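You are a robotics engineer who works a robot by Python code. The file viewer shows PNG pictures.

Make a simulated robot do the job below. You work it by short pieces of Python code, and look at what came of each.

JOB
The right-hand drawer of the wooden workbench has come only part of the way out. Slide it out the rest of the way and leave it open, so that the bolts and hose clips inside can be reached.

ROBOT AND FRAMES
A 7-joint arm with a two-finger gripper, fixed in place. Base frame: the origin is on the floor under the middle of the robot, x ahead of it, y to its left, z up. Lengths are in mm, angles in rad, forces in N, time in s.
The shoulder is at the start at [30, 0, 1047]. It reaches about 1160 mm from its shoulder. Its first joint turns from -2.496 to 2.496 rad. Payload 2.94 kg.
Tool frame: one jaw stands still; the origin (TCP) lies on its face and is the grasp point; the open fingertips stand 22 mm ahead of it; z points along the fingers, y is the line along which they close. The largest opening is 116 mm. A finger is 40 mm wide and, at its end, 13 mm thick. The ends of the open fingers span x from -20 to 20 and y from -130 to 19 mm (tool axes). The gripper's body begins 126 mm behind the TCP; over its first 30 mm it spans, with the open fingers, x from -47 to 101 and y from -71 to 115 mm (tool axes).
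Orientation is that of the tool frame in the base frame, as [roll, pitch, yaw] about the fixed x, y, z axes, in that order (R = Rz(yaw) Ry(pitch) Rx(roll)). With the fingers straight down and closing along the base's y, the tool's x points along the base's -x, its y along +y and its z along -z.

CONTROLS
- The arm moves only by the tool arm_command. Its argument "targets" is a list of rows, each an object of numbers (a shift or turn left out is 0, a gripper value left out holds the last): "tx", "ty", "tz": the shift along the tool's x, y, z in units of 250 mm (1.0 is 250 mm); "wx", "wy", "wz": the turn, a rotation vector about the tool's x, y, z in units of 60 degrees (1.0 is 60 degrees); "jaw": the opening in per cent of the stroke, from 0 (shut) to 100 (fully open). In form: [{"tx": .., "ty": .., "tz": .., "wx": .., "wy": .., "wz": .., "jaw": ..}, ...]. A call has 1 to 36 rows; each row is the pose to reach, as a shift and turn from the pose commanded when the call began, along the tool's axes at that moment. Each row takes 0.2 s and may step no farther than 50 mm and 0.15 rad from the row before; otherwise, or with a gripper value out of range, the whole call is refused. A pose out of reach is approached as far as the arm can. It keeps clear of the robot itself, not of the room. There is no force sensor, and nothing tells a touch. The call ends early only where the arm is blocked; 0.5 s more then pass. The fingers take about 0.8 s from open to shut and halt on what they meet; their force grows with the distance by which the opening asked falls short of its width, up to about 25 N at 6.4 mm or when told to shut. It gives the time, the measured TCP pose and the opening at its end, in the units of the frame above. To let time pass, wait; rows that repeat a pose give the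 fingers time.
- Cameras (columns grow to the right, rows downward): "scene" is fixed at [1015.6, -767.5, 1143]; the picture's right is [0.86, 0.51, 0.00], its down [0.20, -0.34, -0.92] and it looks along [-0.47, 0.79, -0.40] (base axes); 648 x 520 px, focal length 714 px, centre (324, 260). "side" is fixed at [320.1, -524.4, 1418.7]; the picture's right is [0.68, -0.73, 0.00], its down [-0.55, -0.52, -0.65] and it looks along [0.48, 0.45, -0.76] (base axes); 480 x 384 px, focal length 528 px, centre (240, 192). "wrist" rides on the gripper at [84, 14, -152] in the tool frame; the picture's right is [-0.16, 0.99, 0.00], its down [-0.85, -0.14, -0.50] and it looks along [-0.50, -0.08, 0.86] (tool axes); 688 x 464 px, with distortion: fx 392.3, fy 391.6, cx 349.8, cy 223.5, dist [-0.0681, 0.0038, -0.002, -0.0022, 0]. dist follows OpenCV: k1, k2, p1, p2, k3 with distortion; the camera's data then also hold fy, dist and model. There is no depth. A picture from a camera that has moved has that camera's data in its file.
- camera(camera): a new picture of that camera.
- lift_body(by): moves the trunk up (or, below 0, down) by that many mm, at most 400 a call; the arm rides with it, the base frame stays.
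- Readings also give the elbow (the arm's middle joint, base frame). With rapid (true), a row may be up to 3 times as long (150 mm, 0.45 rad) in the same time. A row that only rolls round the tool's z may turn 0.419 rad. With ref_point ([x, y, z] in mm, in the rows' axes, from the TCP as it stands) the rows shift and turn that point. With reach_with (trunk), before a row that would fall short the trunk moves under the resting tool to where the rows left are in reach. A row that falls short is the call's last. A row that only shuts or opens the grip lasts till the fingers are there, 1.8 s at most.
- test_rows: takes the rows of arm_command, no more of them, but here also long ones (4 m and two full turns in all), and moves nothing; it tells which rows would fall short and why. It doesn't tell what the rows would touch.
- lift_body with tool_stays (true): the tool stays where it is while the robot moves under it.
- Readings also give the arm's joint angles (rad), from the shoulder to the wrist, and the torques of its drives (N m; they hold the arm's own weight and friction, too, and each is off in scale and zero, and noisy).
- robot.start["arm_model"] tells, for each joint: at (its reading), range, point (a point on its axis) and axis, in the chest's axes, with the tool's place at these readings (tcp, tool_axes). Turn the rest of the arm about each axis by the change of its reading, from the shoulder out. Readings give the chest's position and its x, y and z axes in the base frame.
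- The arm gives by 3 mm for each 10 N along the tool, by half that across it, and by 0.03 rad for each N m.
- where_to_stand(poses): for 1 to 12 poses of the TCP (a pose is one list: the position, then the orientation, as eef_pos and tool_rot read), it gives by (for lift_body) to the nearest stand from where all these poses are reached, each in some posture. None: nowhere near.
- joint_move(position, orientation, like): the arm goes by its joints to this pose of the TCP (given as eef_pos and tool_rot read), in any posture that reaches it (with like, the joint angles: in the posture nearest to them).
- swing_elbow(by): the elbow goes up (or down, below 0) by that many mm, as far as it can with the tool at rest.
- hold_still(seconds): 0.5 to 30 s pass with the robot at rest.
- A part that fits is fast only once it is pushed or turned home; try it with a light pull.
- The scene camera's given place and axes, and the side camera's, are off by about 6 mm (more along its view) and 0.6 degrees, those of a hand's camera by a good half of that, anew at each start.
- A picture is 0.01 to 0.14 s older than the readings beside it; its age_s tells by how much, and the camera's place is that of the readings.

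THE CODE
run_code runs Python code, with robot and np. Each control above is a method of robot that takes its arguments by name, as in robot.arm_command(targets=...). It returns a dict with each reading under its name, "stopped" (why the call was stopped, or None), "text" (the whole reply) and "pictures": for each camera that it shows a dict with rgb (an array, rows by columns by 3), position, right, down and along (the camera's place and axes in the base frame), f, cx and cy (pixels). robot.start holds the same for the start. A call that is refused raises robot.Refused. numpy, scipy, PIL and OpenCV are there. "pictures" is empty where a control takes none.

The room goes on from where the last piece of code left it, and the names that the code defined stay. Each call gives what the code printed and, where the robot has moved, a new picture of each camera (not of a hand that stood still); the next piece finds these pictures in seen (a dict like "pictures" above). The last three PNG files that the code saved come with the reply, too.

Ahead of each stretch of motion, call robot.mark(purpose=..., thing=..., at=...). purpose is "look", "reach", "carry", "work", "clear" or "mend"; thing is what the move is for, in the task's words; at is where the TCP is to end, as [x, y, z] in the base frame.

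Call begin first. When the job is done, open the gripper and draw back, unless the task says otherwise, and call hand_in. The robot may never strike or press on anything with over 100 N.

Request:
begin()

```text
The code runs in /workdir/runs/start0.
time: 0.0
eef_pos: [543.1, -146.7, 965.6]
tool_rot: [3.14, -0.002, -3.141]
opening: 116.2
joint angles: [0.213, 0.234, 0.068, 0.384, -0.133, 0.3, -0.22]
joint torques: [-1.76, -17.99, -2.02, -5.75, 0.09, -0.11, -0.12]
elbow: [386.2, -112.8, 1432.9]
trunk travel left (down, up): [-225.0, 265.0]
chest position: [1.7, -1.0, 1131.2]
chest axes: [[1.0, 0.0004, -0.0019], [-0.0004, 1.0, 0.0006], [0.0019, -0.0006, 1.0]]
at 0 s; pictures: scene, wrist, side
```

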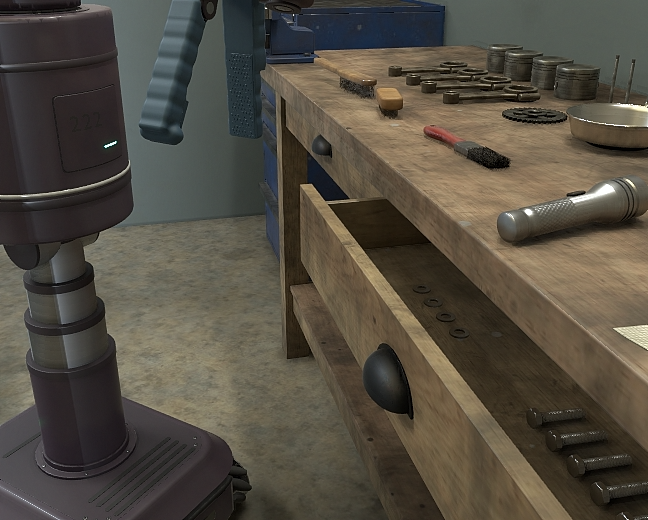

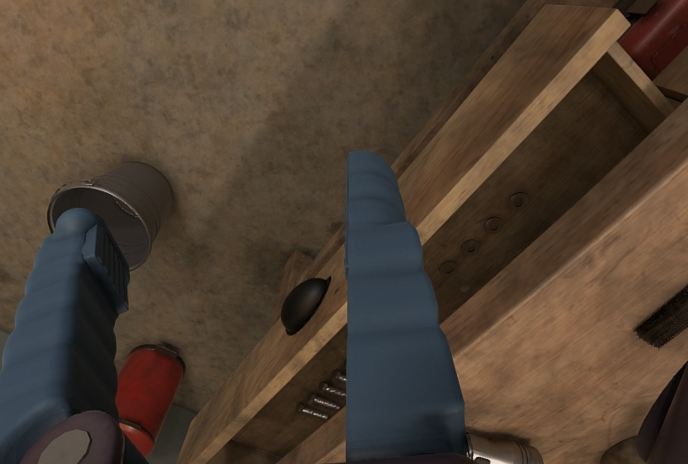

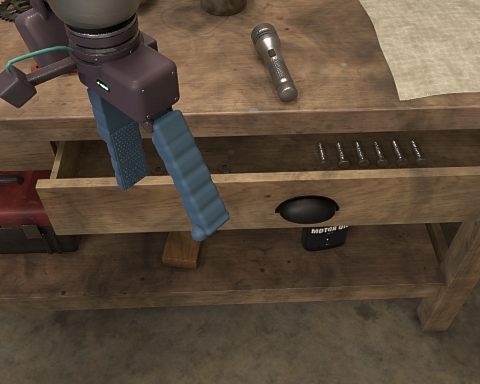

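```python
from PIL import Image
import pprint
s=robot.start
for k,v in s.items():
    if k!='pictures': print(k, v)
P=s['pictures']
for k,p in P.items():
    print(k,{a:b for a,b in p.items() if a!='rgb'})
    im=Image.fromarray(p['rgb'])
    im.resize((im.width*2,im.height*2),Image.LANCZOS).save(f'{k}_0.png')
```

```text
stopped None
text time: 0.0
eef_pos: [543.1, -146.7, 965.6]
tool_rot: [3.14, -0.002, -3.141]
opening: 116.2
joint angles: [0.213, 0.234, 0.068, 0.384, -0.133, 0.3, -0.22]
joint torques: [-1.76, -17.99, -2.02, -5.75, 0.09, -0.11, -0.12]
elbow: [386.2, -112.8, 1432.9]
trunk travel left (down, up): [-225.0, 265.0]
chest position: [1.7, -1.0, 1131.2]
chest axes: [[1.0, 0.0004, -0.0019], [-0.0004, 1.0, 0.0006], [0.0019, -0.0006, 1.0]]
time 0.0
eef_pos [543.1, -146.7, 965.6]
tool_rot [3.14, -0.002, -3.141]
opening 116.2
joint angles [0.213, 0.234, 0.068, 0.384, -0.133, 0.3, -0.22]
joint torques [-1.76, -17.99, -2.02, -5.75, 0.09, -0.11, -0.12]
elbow [386.2, -112.8, 1432.9]
trunk travel left (down, up) [-225.0, 265.0]
chest position [1.7, -1.0, 1131.2]
chest axes [[1.0, 0.0004, -0.0019], [-0.0004, 1.0, 0.0006], [0.0019, -0.0006, 1.0]]
arm_model {'at': [0.21345, 0.23405, 0.06842, 0.38485, -0.13317, 0.29967, -0.21956], 'range': [[-2.46091, 2.46091], [-0.41888, 0.64577], [-0.62832, 0.62832], [-0.29671, 0.64577], [-2.86234, 2.86234], [-0.68068, 0.68068], [-3.00197, 3.00197]], 'point': [[28.1, 0.6, -84.0], [73.2, -9.1, 128.3], [158.0, -32.2, 232.5], [382.9, -110.0, 302.7], [435.1, -121.6, 260.5], [539.2, -144.8, 101.4], [539.4, -144.9, 41.4]], 'axis': [[0.0019, -0.0006, -1.0], [0.6357, 2.9319, -0.0006], [1.4946, -0.3243, -1.2888], [1.1831, 3.7983, 0.4163], [0.7658, -0.1706, -0.62], [0.6521, 2.9283, -0.0002], [0.0028, -0.0007, -1.0]], 'slides': [False, False, False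, False, False, False, False], 'tcp': [540.0, -145.0, -161.6], 'tool_axes': [[-1.0, -0.0004, -0.0028], [-0.0004, 1.0, -0.0007], [0.0028, -0.0007, -1.0]]}
scene {'position': array([1015.6, -767.5, 1143. ]), 'right': array([0.8605, 0.5095, 0.    ]), 'down': array([ 0.2039, -0.3444, -0.9164]), 'along': array([-0.4669,  0.7885, -0.4002]), 'f': 714.3, 'cx': 324.0, 'cy': 260.0, 'age_s': 0.029}
wrist {'position': array([ 458.7, -130.4, 1116.7]), 'right': array([1.661e-01, 9.861e-01, 7.000e-04]), 'down': array([ 0.8518, -0.1438,  0.5038]), 'along': array([ 0.4968, -0.0831, -0.8639]), 'f': 392.3, 'cx': 349.8, 'cy': 223.5, 'fy': 391.6, 'dist': array([-0.0681,  0.0038, -0.002 , -0.0022,  0.    ]), 'model': 'radial', 'age_s': 0.016}
side {'position': array([ 320.1, -524.4, 1418.7]), 'right': array([ 0.6837, -0.7298,  0.    ]), 'down': array([-0.5519, -0.517 , -0.6543]), 'along': array([ 0.4775,  0.4473, -0.7563]), 'f': 527.5, 'cx': 240.0, 'cy': 192.0, 'age_s': 0.036}
at 0 s; pictures: scene_0.png, wrist_0.png, side_0.png
```

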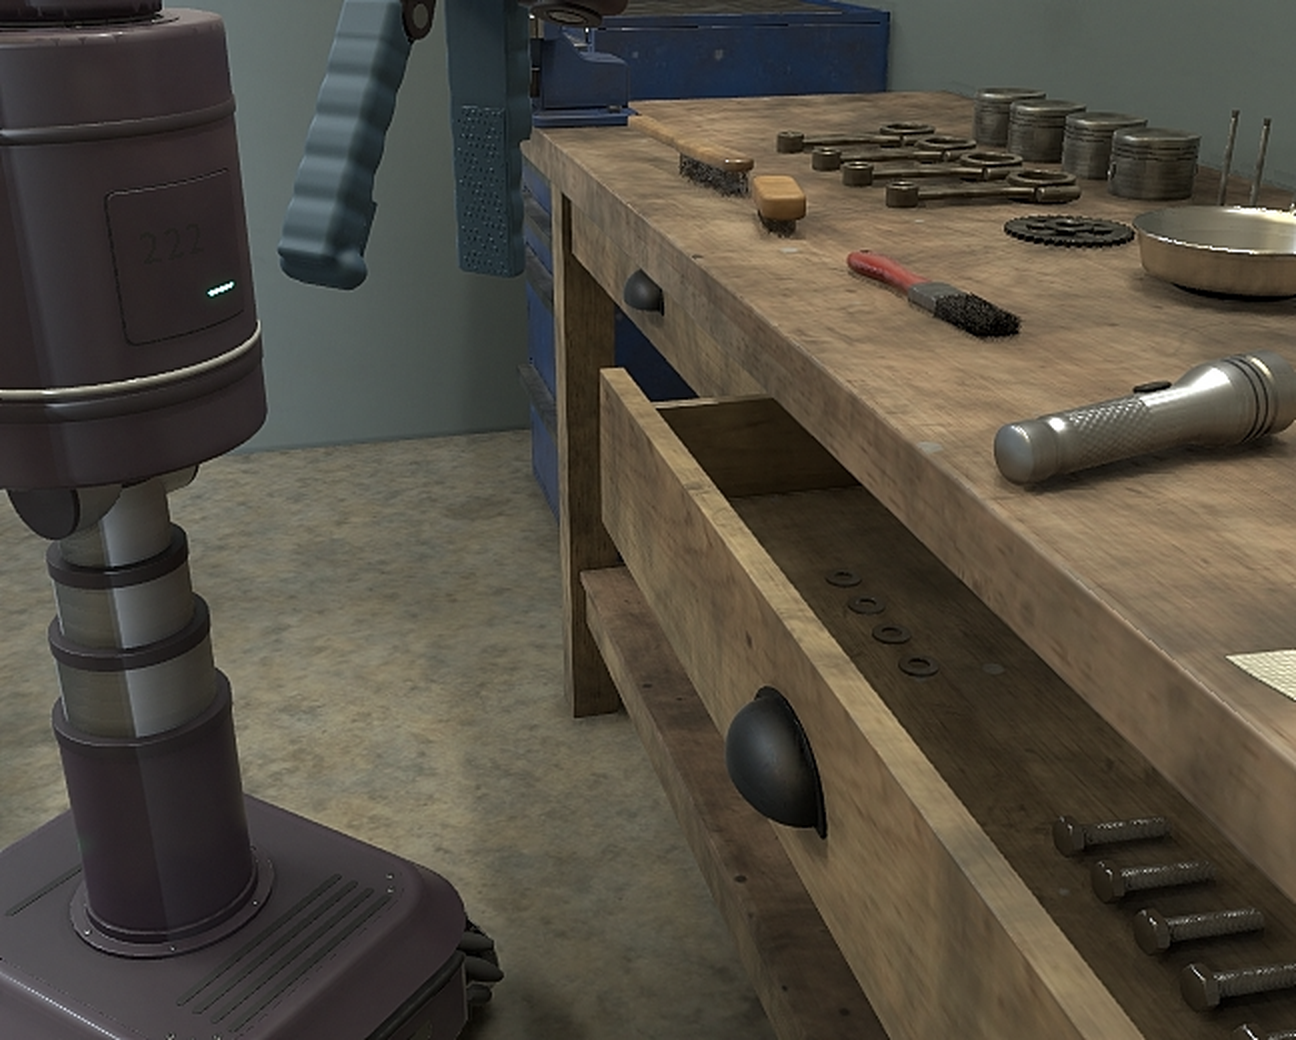

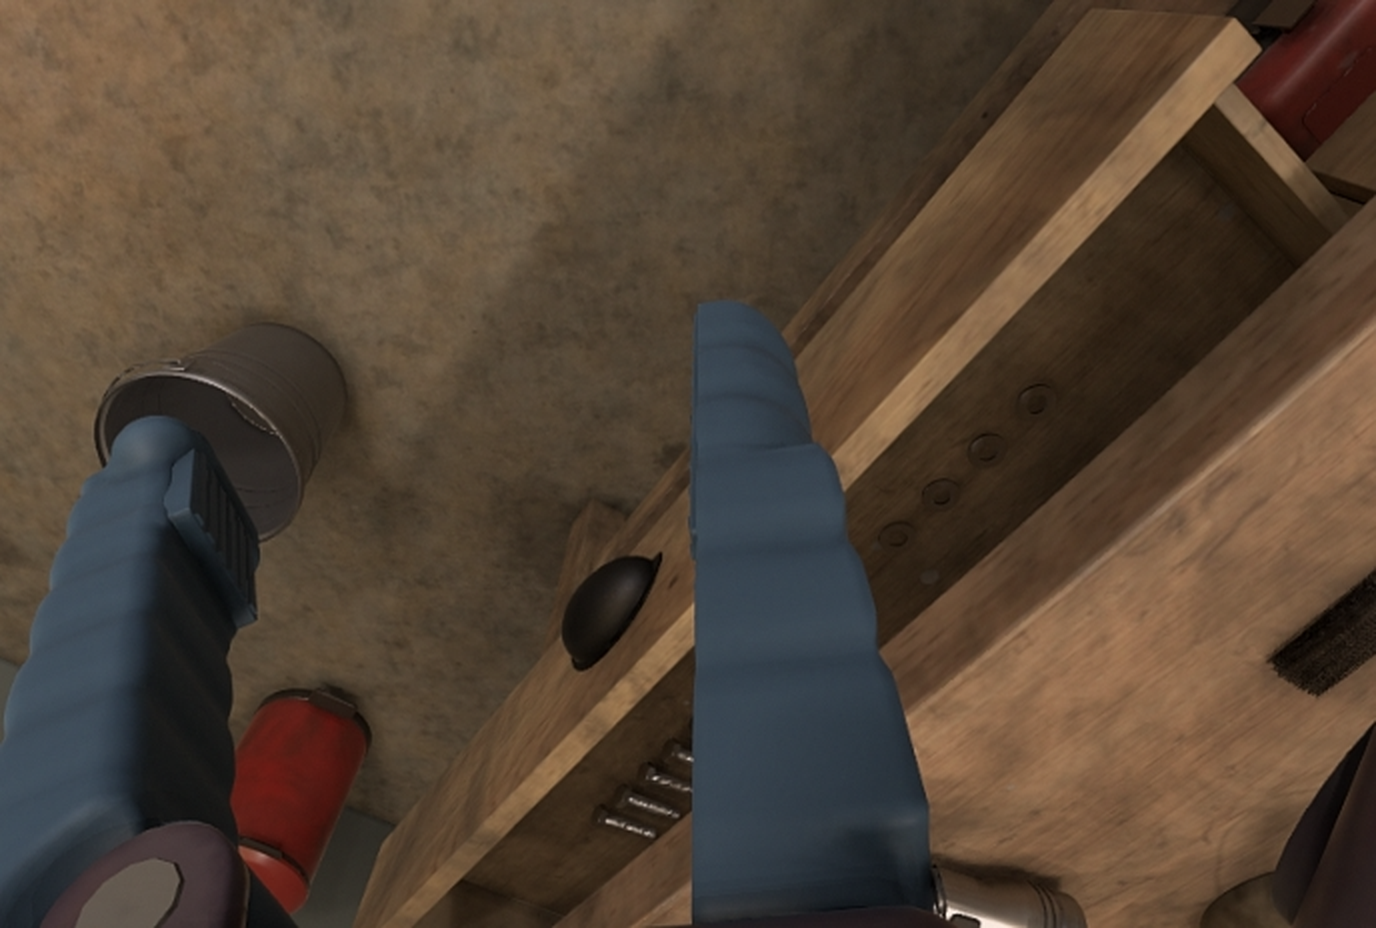

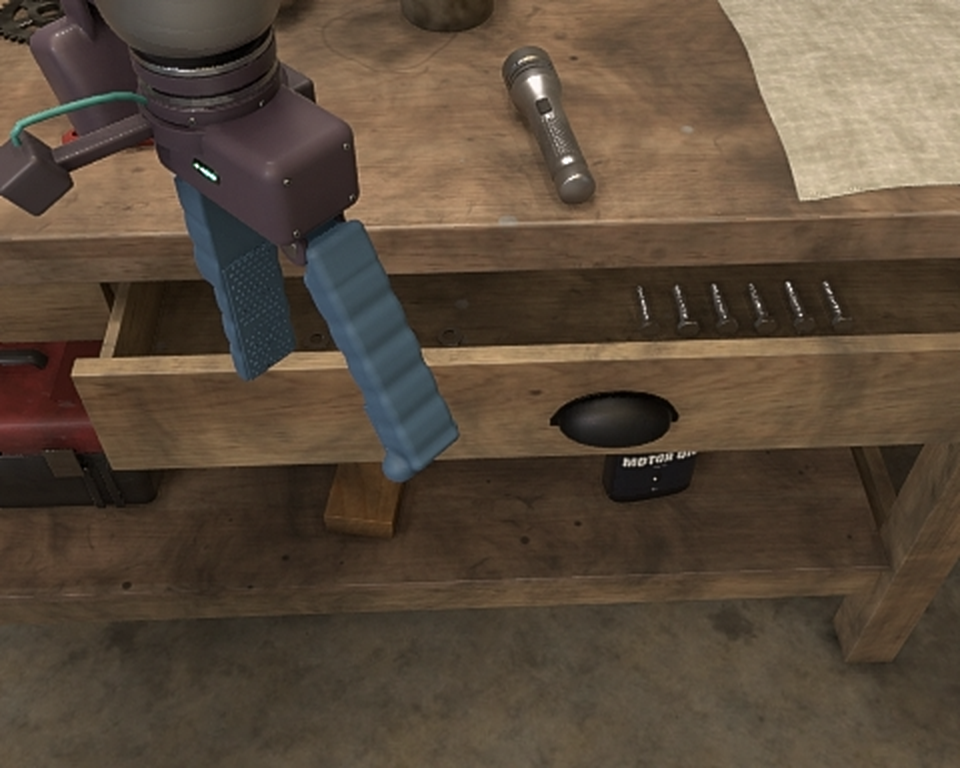

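```python
import cv2
from PIL import ImageDraw
def crop(p,x0,y0,x1,y1,sc,name,gain=1.0,step=10):
    a=np.clip(p['rgb'].astype(float)*gain,0,255).astype(np.uint8)
    im=Image.fromarray(a).crop((x0,y0,x1,y1)).resize(((x1-x0)*sc,(y1-y0)*sc),Image.BICUBIC)
    d=ImageDraw.Draw(im)
    for x in range((x0//step+1)*step,x1,step):
        X=(x-x0+0.5)*sc; d.line([(X,0),(X,8)],fill=(255,255,0)); d.text((X+2,8),str(x),fill=(255,255,0))
    for y in range((y0//step+1)*step,y1,step):
        Y=(y-y0+0.5)*sc; d.line([(0,Y),(8,Y)],fill=(255,255,0)); d.text((10,Y-4),str(y),fill=(255,255,0))
    im.save(name)
crop(P['scene'],280,160,440,290,7,'a.png',1.4)
crop(P['wrist'],520,0,688,140,7,'b.png',1.4)
crop(P['side'],20,120,140,250,7,'c.png',1.4)
```

```text
at 0 s; pictures: a.png, b.png, c.png
```

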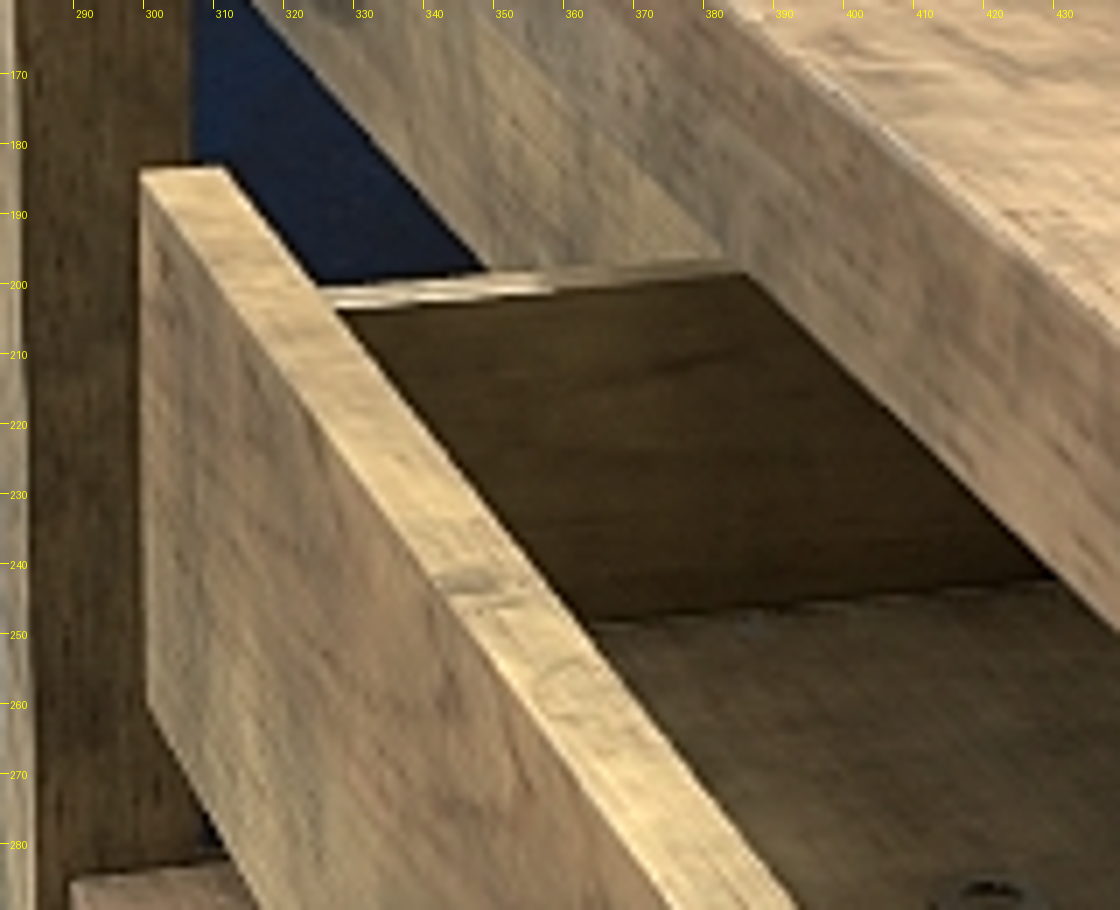

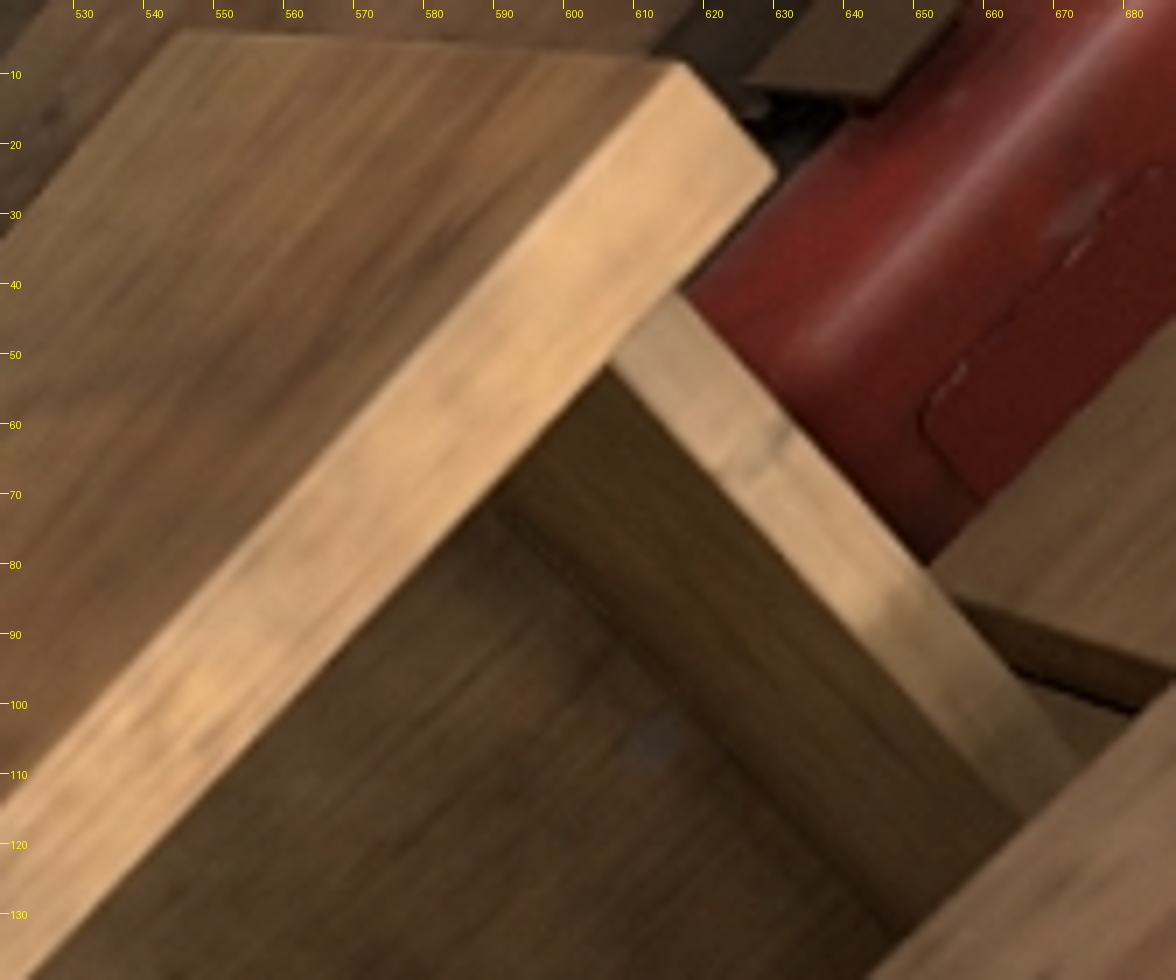

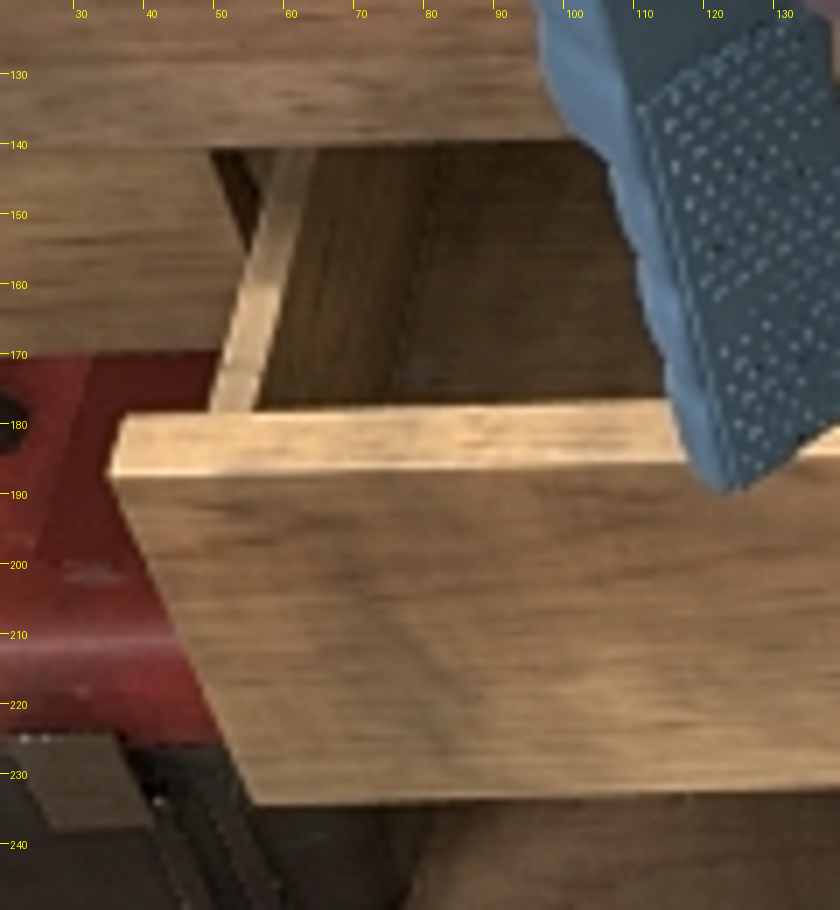

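```python
def ray(p,u,v):
    if 'dist' in p:
        K=np.array([[p['f'],0,p['cx']],[0,p['fy'],p['cy']],[0,0,1]])
        x,y=cv2.undistortPoints(np.array([[[u,v]]],float),K,np.array(p['dist'],float))[0,0]
    else:
        x=(u-p['cx'])/p['f']; y=(v-p['cy'])/p['f']
    d=x*p['right']+y*p['down']+p['along']
    return np.array(p['position'],float), d/np.linalg.norm(d)
def proj(p,X):
    X=np.array(X,float)-p['position']
    c=np.array([X@p['right'],X@p['down'],X@p['along']])
    if 'dist' in p:
        K=np.array([[p['f'],0,p['cx']],[0,p['fy'],p['cy']],[0,0,1]])
        return cv2.projectPoints(c[None],np.zeros(3),np.zeros(3),K,np.array(p['dist'],float))[0][0,0]
    return np.array([p['cx']+p['f']*c[0]/c[2],p['cy']+p['f']*c[1]/c[2]])
def tri(obs):
    A=np.zeros((3,3));b=np.zeros(3)
    R=[ray(*o) for o in obs]
    for o,d in R:
        M=np.eye(3)-np.outer(d,d);A+=M;b+=M@o
    X=np.linalg.solve(A,b)
    return X,[round(float(np.linalg.norm(np.cross(X-o,d))),1) for o,d in R]
def onz(p,u,v,z):
    o,d=ray(p,u,v); return o+d*(z-o[2])/d[2]
sc,wr,sd=P['scene'],P['wrist'],P['side']
TLo=tri([(sc,299.5,183.8),(wr,617,8),(sd,35,187.7)]);print('top left outer',TLo)
TLi=tri([(sc,311.3,183.2),(wr,630.5,24),(sd,37.5,178.5)]);print('top left inner',TLi)
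BLo=tri([(sc,300.7,260),(wr,545,3.5),(sd,55.7,234.5)]);print('bot left outer',BLo)
crop(sc,340,320,480,440,8,'a.png',1.5)
crop(wr,170,260,360,464,5,'b.png',1.5)
crop(sd,260,150,480,250,5,'c.png',1.5)
```

```text
top left outer (array([489.50194274,  46.66537663, 835.49739735]), [3.7, 3.0, 1.4])
top left inner (array([501.53900652,  58.75773774, 835.21776166]), [3.8, 4.0, 1.2])
bot left outer (array([489.28760704,  48.46486571, 717.81393222]), [2.9, 2.1, 1.0])
at 0 s; pictures: a.png, b.png, c.png
```

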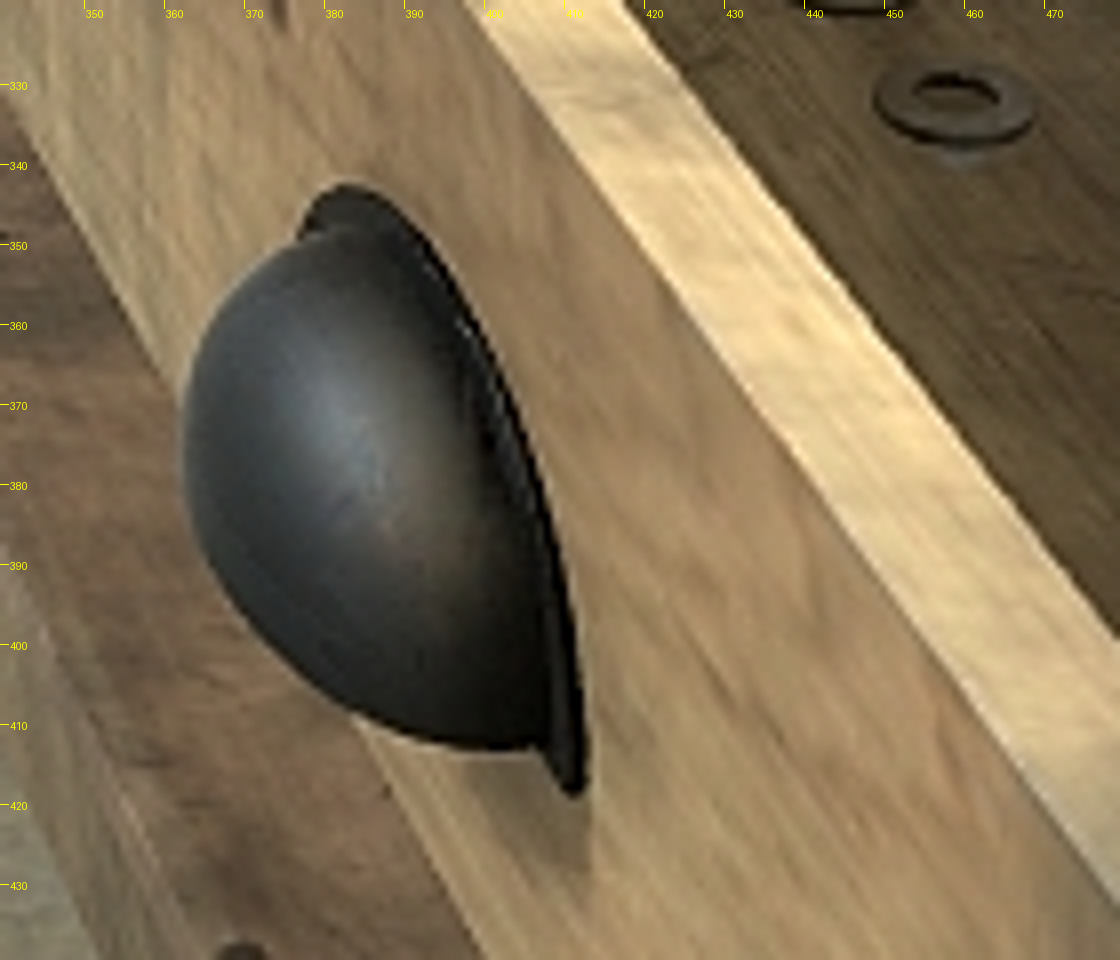

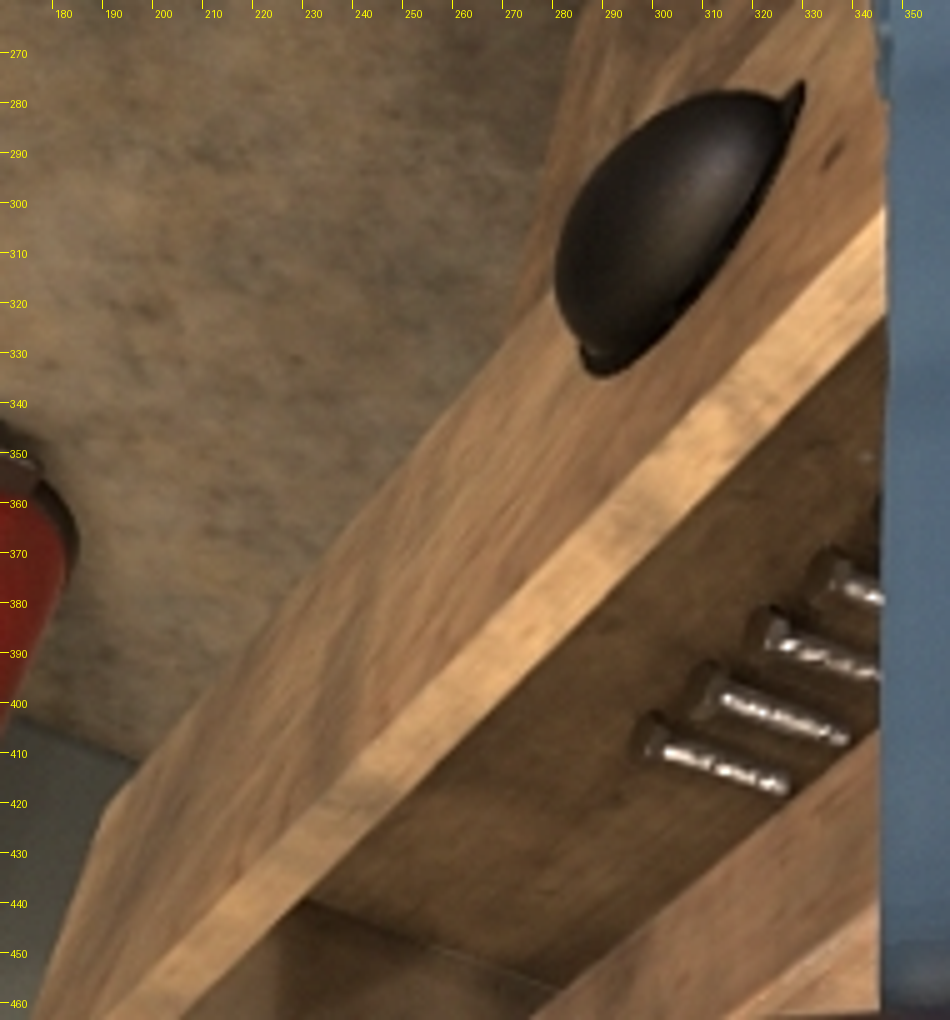

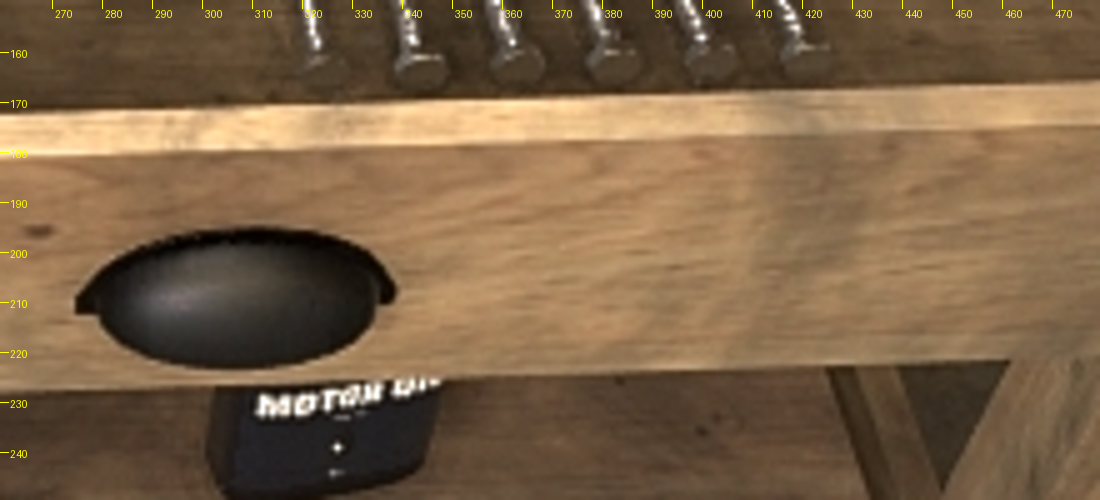

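```python
np.set_printoptions(precision=1,suppress=True)
Z=835.4
print('outer edge')
for p,u,v in [(sd,35,187.7),(sd,260,180.7),(sd,479,174.3),(sc,299.5,183.8),(sc,398,320),(sc,479,432),(wr,617,8),(wr,520,114.5),(wr,346,301),(wr,190,463)]:
    print(onz(p,u,v,Z))
print('inner edge')
for p,u,v in [(sd,37.5,178.5),(sd,260,172.3),(sd,479,166),(sc,311.3,183.2),(sc,417.5,320),(sc,479,398),(wr,630.5,24),(wr,524,139),(wr,346,323),(wr,205,463)]:
    print(onz(p,u,v,Z))
print('handle right flange bottom',tri([(sc,412,419),(sd,338,210),(wr,286,329)]))
print('handle left flange bottom',tri([(sd,274.5,212),(wr,330,275.5)]))
print('knot',tri([(sc,374.5,319),(sd,267,195.7),(wr,336,290.5)]))
print('bottom right',onz(wr,190,422,717.8))
print('spot on bench edge',tri([(sc,464.5,224),(sd,253.5,110)]))
print('bolt1 head',tri([(sc,533,417),(sd,324,163)]))
print('washer4',tri([(sc,459,332),(sd,224,169),(wr,448,267)]))
print('washer1',tri([(sc,421.5,288.5),(wr,518,201)]))
print('torch end',tri([(sc,507,226),(sd,288,93)]))
```

```text
outer edge
[488.1  46.6 835.4]
[ 725.  -185.9  835.4]
[ 960.1 -418.   835.4]
[488.6  54.  835.4]
[ 783.1 -243.8  835.4]
[ 901.1 -363.2  835.4]
[488.3  43.4 835.4]
[550.7 -20.1 835.4]
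[ 703.4 -175.   835.4]
[ 961.3 -436.9  835.4]
inner edge
[500.8  59.8 835.4]
[ 737.8 -174.6  835.4]
[ 976.2 -409.9  835.4]
[501.6  65.  835.4]
[ 798.3 -234.9  835.4]
[ 887.3 -323.9  835.4]
[499.4  54.3 835.4]
[570.  -16.3 835.4]
[ 731.5 -179.9  835.4]
[ 963.5 -415.8  835.4]
handle right flange bottom (array([ 814. , -273.1,  755.2]), [1.7, 4.4, 5.0])
handle left flange bottom (array([ 743.8, -200.6,  748.2]), [5.6, 5.6])
knot (array([ 731.6, -190.3,  794.5]), [3.1, 5.2, 6.8])
bottom right [1038.8 -510.1  717.8]
spot on bench edge (array([ 792.4, -110.5,  886.4]), [0.1, 0.1])
bolt1 head (array([ 901.4, -185.9,  738.3]), [1.2, 1.2])
washer4 (array([774.6, -55.5, 725.5]), [4.9, 3.1, 7.0])
washer1 (array([690. ,  28. , 727.3]), [4.8, 4.8])
torch end (array([ 843. , -135.9,  902.9]), [0.7, 0.7])
at 0 s; pictures: none, as the robot has not moved
```

```python
from scipy.spatial.transform import Rotation as Rot
a=np.radians(-45.1)
T=np.array([np.cos(a),np.sin(a),0]); N=np.array([-np.sin(a),np.cos(a),0]); UP=np.array([0,0,1.])  # N into the bench
O=np.array([489.5,46.7,0.])
def loc(X): X=np.array(X)-O; return np.array([X@T,X@N,X[2]])
def W(t,n,z): return O+t*T+n*N+z*UP
def onn(p,u,v,n):
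    o,d=ray(p,u,v); return o+d*((n-(o-O)@N)/(d@N))
print('handle top',loc(onn(sd,308,195,0)),loc(onn(sd,274.5,212,0)),loc(onn(sd,338,210,0)))
print('bench edge',[loc(onz(sd,u,v,886)) for u,v in[(20,119),(250,113),(470,108)]],[loc(onz(sc,u,v,886)) for u,v in[(268,66),(385,160),(440,209),(640,375)]])
print('bench back',[loc(onz(sc,u,v,886)) for u,v in[(475,46),(645,97)]])
print('brush',loc(onz(sc,500,165,890)),loc(onz(sc,427,131,895)),'torch',loc([843,-135.9,902.9]),loc(tri([(sc,635,195),(sd,264,36)])[0]))
print('apron low edge',loc(onz(sc,349,198,718)),loc(onz(sd,50,169.5,718)),loc(onz(wr,652,80.5,718)))
print('bucket',loc(onz(wr,135,200,0)),'extinguisher',loc(onz(wr,155,355,0)))
cmd_p=np.array(s['eef_pos']); cmd_R=Rot.from_euler('xyz',s['tool_rot'])
Rg=Rot.from_matrix(np.column_stack([-T,N,-UP]))
def mkrows(poses,p0=None,R0=None):
    p0=cmd_p if p0 is None else p0; R0=cmd_R if R0 is None else R0
    rows=[]
    for p,R,j in poses:
        d=R0.inv().apply(p-p0)/250; w=(R0.inv()*R).as_rotvec()/np.radians(60)
        r=dict(tx=float(d[0]),ty=float(d[1]),tz=float(d[2]),wx=float(w[0]),wy=float(w[1]),wz=float(w[2]))
        if j is not None: r['jaw']=float(j)
        rows.append(r)
    return rows
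tg=325
r=robot.test_rows(targets=mkrows([(W(tg,33,885),Rg,None),(W(tg,33,813),Rg,None)]+[(W(tg,18-d,813),Rg,None) for d in range(0,451,50)]))
print(r['text'])
```

```text
handle top [405.6  -0.  803. ] [356.    0.  763.1] [457.3  -0.  764.3]
bench edge [array([-29.8,  94.1, 886. ]), array([319.5,  97.2, 886. ]), array([660.5,  98.4, 886. ])] [array([-772.1,   98. ,  886. ]), array([ 77.3, 102.7, 886. ]), array([275.8,  97.6, 886. ]), array([611.9,  97.6, 886. ])]
bench back [array([-999.5,  739.4,  886. ]), array([-216.4,  717.8,  886. ])]
brush [149.1 232.2 890. ] [-26.8 203.1 895. ] torch [378.9 121.5 902.9] [351.4 276.3 908.9]
apron low edge [-262.2  153.6  718. ] [-41.  147.7 718. ] [-23.  141.7 718. ]
bucket [ 965.8 -384.4    0. ] extinguisher [1635.9  -61.2    0. ]
every row is in reach
at 0 s; pictures: scene, wrist, side
```

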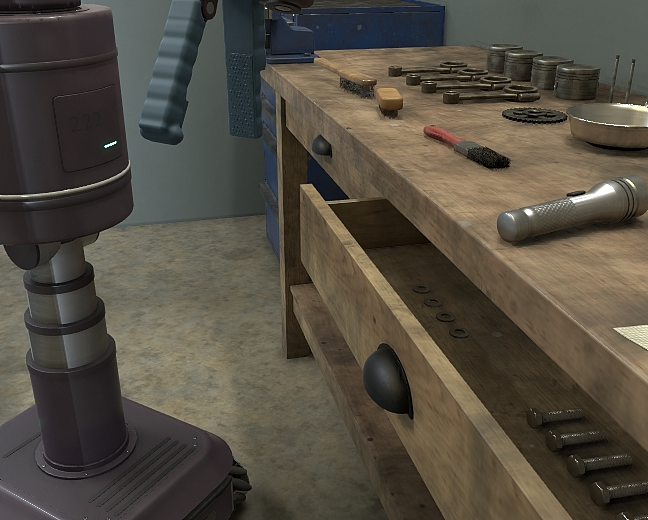

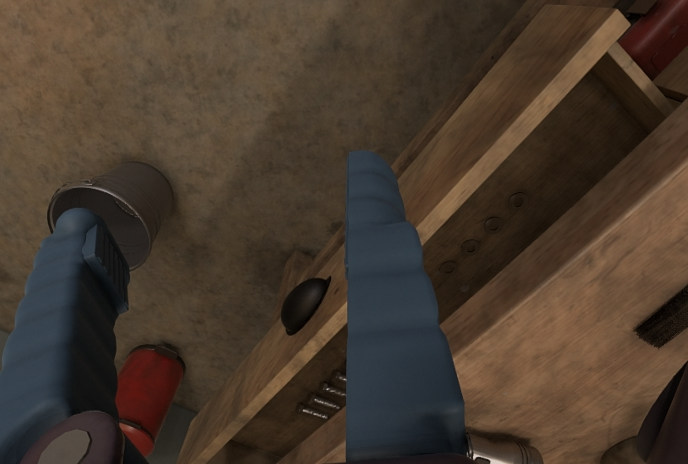

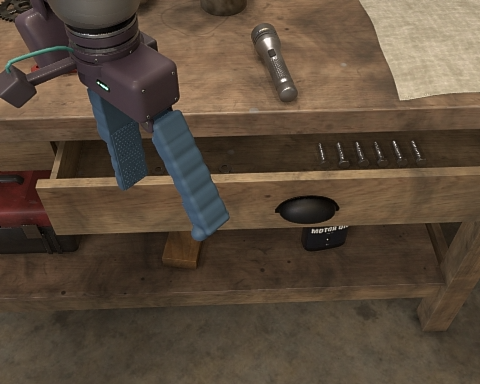

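```python
from scipy.spatial.transform import Slerp
def go(poses,**k):
    global cmd_p,cmd_R
    r=robot.arm_command(targets=mkrows(poses),**k)
    cmd_p,cmd_R=poses[-1][0],poses[-1][1]
    print('stopped',r['stopped'],'t',r['time'],'loc',loc(r['eef_pos']),'cmd',loc(cmd_p),'rot err',np.round((cmd_R.inv()*Rot.from_euler('xyz',r['tool_rot'])).as_rotvec()*1000),'open',r['opening'],'tq',r['joint torques'])
    return r
tg=320
p0=cmd_p.copy();p1=W(tg,30,880)
sl=Slerp([0,1],Rot.concatenate([cmd_R,Rg]))
n=8
poses=[]
for i in range(1,n+1):
    u=i/n; e=0.5*u+0.5*(3*u*u-2*u**3)
    p=p0+(p1-p0)*e; p[2]=p0[2]+(p1[2]-p0[2])*e**1.8
    poses.append((p,sl(e),100-50*e))
robot.mark(purpose='reach',thing='right-hand drawer',at=[float(x) for x in W(tg,18,815)])
r=go(poses)
```

```text
stopped None t 2.7 loc [317.7  30.2 881.6] cmd [320.  30. 880.] rot err [4. 5. 1.] open 57.6 tq [-1.5, -22.16, -1.39, -7.36, 0.05, 0.14, -0.08]
at 3 s; pictures: scene, wrist, side
```

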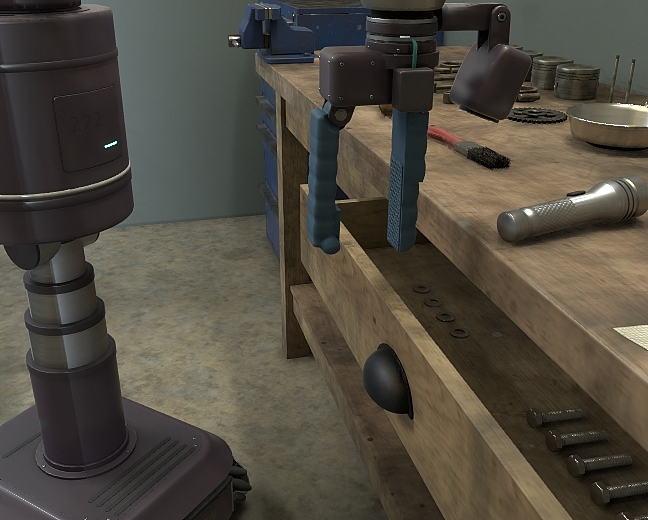

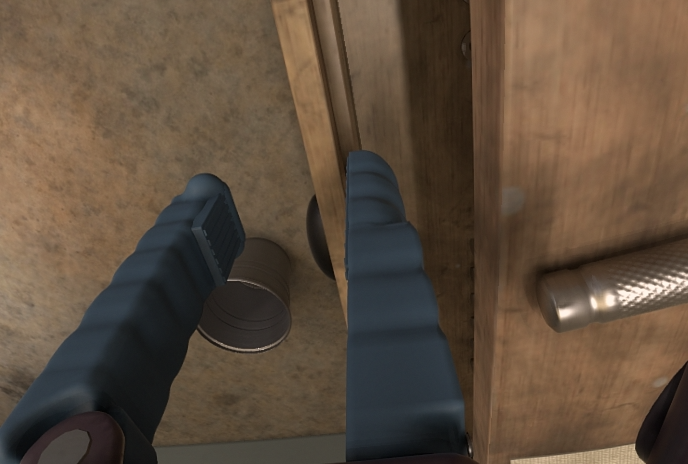

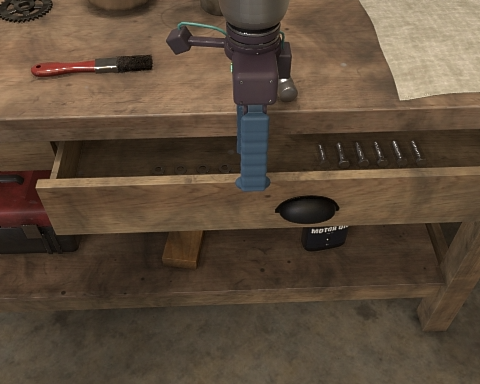

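```python
w1=seen['wrist'];s1=seen['scene'];d1=seen['side']
crop(w1,250,0,490,200,5,'a.png',1.4)
crop(s1,290,0,550,270,4,'b.png',1.4,20)
for name,pts in [('outer top',[(272,0),(312,170)]),('inner top',[(308,0),(343,170)]),('s2',[(314,0),(330,80)]),('s3',[(331,0),(354,150)]),('s4',[(338,0),(361,150)])]:
    for z in (835.4,820,727):
        print(name,z,[loc(onz(w1,u,v,z)) for u,v in pts])
print('bench edge',loc(onz(w1,505,0,886)),loc(onz(w1,490,440,886)))
```

```text
outer top 835.4 [array([226.8,  10.2, 835.4]), array([309.1,  10.6, 835.4])]
outer top 820 [array([226.3,   7.5, 820. ]), array([315.,   8., 820.])]
outer top 727 [array([223.2,  -8.6, 727. ]), array([350.9,  -7.9, 727. ])]
inner top 835.4 [array([229.5,  25.9, 835.4]), array([311.8,  27. , 835.4])]
inner top 820 [array([229.2,  24.4, 820. ]), array([318. ,  25.7, 820. ])]
inner top 727 [array([227.5,  15.8, 727. ]), array([355.2,  17.5, 727. ])]
s2 835.4 [array([230. ,  28.5, 835.4]), array([265. ,  29. , 835.4])]
s2 820 [array([229.7,  27.3, 820. ]), array([267.5,  27.8, 820. ])]
s2 727 [array([228.2,  19.8, 727. ]), array([282.5,  20.6, 727. ])]
s3 835.4 [array([231.2,  35.9, 835.4]), array([301.7,  34.6, 835.4])]
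s3 820 [array([231.1,  35.3, 820. ]), array([307.1,  33.9, 820. ])]
s3 727 [array([230.1,  31.3, 727. ]), array([339.5,  29.4, 727. ])]
s4 835.4 [array([231.7,  39. , 835.4]), array([302.3,  38.2, 835.4])]
s4 820 [array([231.6,  38.5, 820. ]), array([307.7,  37.8, 820. ])]
s4 727 [array([230.9,  36.1, 727. ]), array([340.4,  35. , 727. ])]
bench edge [240.4  95.1 886. ] [496.4  94.7 886. ]
at 3 s; pictures: a.png, b.png
```

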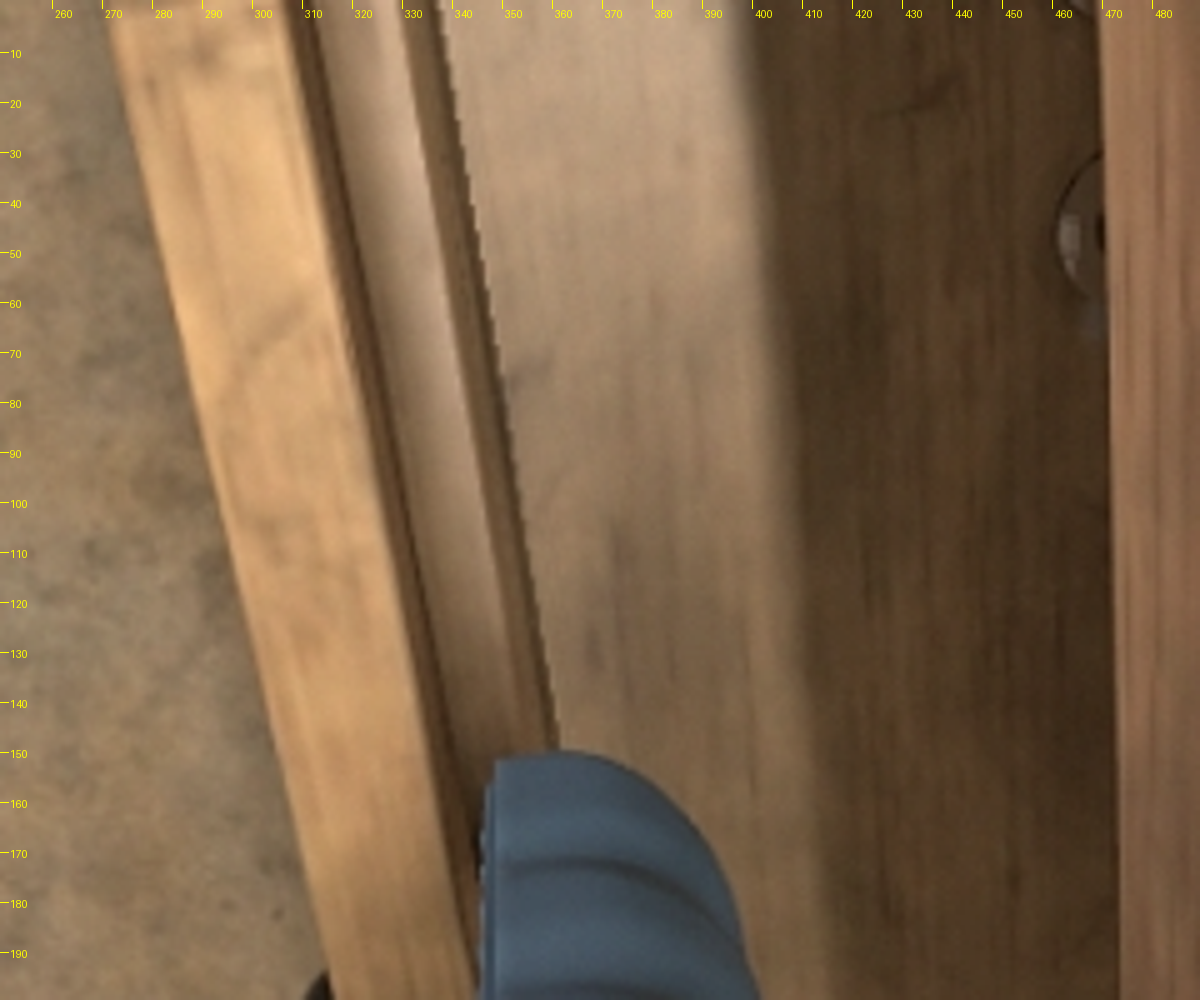

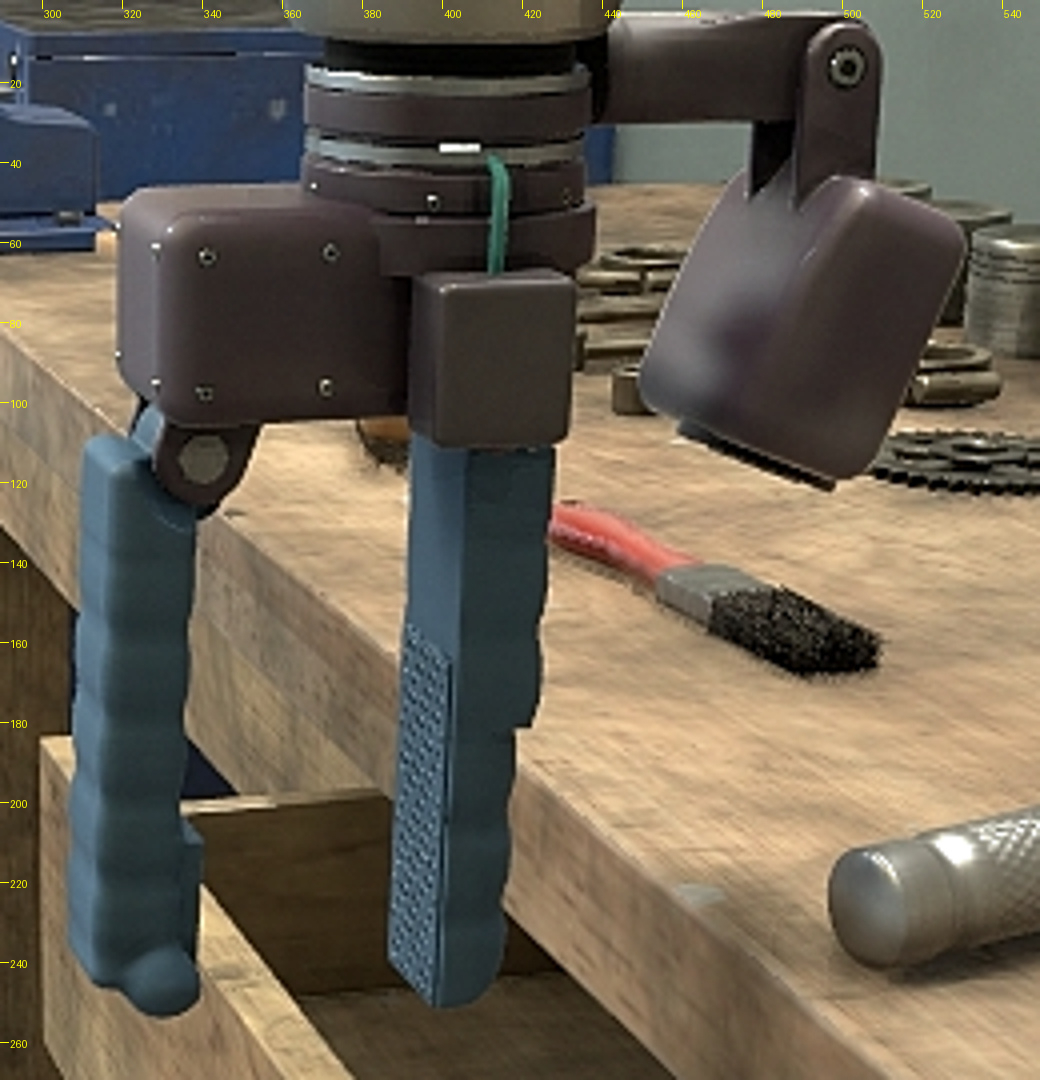

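```python
print({a:b for a,b in w1.items() if a!='rgb'})
np.set_printoptions(precision=4); print(w1['right'],w1['down'],w1['along']); np.set_printoptions(precision=1)
print('cam loc',loc(w1['position']))
Rm=Rot.from_euler('xyz',r['tool_rot']);pm=np.array(r['eef_pos'])
for q in [(20,0,22),(-20,0,22),(20,0,0),(20,0,-60),(20,0,-100),(20,13,22),(-20,13,22)]:
    X=pm+Rm.apply(q); print(q,proj(w1,X),proj(s1,X),proj(d1,X))
Rm0=Rot.from_euler('xyz',s['tool_rot']);pm0=np.array(s['eef_pos'])
for q in [(20,0,22),(-20,0,22)]:
    X=pm0+Rm0.apply(q); print(q,proj(sc,X),proj(sd,X))
# side wall top height
for z in (835,825,815,805,795):
    print(z,[loc(onz(p,u,v,z))[0].round(1) for p,u,v in[(sc,327.5,204),(sc,386,198.5),(wr,606,51.5),(wr,665.5,116),(sd,55.7,178.3),(sd,64.5,141)]],[loc(onz(p,u,v,z))[0].round(1) for p,u,v in[(sc,325,200.7),(wr,616.5,41),(wr,673,107),(sd,49.5,178.5),(sd,59,141)]])
crop(w1,280,150,688,464,3,'a.png',1.4,20)
crop(d1,190,60,330,240,6,'b.png',1.4)
crop(sc,200,80,290,150,10,'c.png',1.4)
```

```text
{'position': array([ 685.4,  -87.3, 1032. ]), 'right': array([ 0.8,  0.6, -0. ]), 'down': array([ 0.5, -0.7,  0.5]), 'along': array([ 0.3, -0.4, -0.9]), 'f': 392.3, 'cx': 349.8, 'cy': 223.5, 'fy': 391.6, 'dist': array([-0.1,  0. , -0. , -0. ,  0. ]), 'model': 'radial', 'age_s': 0.031}
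[ 0.8152  0.5792 -0.0016] [ 0.5021 -0.7054  0.5003] [ 0.2887 -0.4087 -0.8659]
cam loc [ 233.2   44.2 1032. ]
(20, 0, 22) [343.4 160.7] [386.1 245. ] [237.  156.6]
(-20, 0, 22) [356.8 232.8] [399.1 260.1] [263.8 156.1]
(20, 0, 0) [342.8 179.9] [387.  225.2] [237.  145.9]
(20, 0, -60) [340.2 266. ] [389.4 168.9] [237.  114.2]
(20, 0, -100) [336.5 385.7] [391.1 129.1] [237.   90.8]
(20, 13, 22) [371.1 156.3] [397.9 243.9] [236.8 150.4]
(-20, 13, 22) [381.8 229.3] [411.5 258.8] [263.3 150. ]
(20, 0, 22) [227.9 142.4] [124.5 195. ]
(-20, 0, 22) [257.1 147.2] [150.3 176.9]
835 [np.float64(87.7), np.float64(85.2), np.float64(23.5), np.float64(22.8), np.float64(25.7), np.float64(23.8)] [np.float64(73.9), np.float64(14.5), np.float64(15.1), np.float64(16.5), np.float64(15.0)]
825 [np.float64(59.7), np.float64(57.2), np.float64(20.6), np.float64(19.9), np.float64(21.2), np.float64(19.3)] [np.float64(45.5), np.float64(11.3), np.float64(11.9), np.float64(11.9), np.float64(10.4)]
815 [np.float64(31.8), np.float64(29.2), np.float64(17.8), np.float64(17.0), np.float64(16.8), np.float64(14.9)] [np.float64(17.1), np.float64(8.1), np.float64(8.8), np.float64(7.3), np.float64(5.8)]
805 [np.float64(3.8), np.float64(1.2), np.float64(14.9), np.float64(14.1), np.float64(12.3), np.float64(10.4)] [np.float64(-11.3), np.float64(5.0), np.float64(5.6), np.float64(2.7), np.float64(1.1)]
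795 [np.float64(-24.1), np.float64(-26.8), np.float64(12.1), np.float64(11.3), np.float64(7.9), np.float64(5.9)] [np.float64(-39.6), np.float64(1.8), np.float64(2.5), np.float64(-1.9), np.float64(-3.5)]
at 3 s; pictures: a.png, b.png, c.png
```

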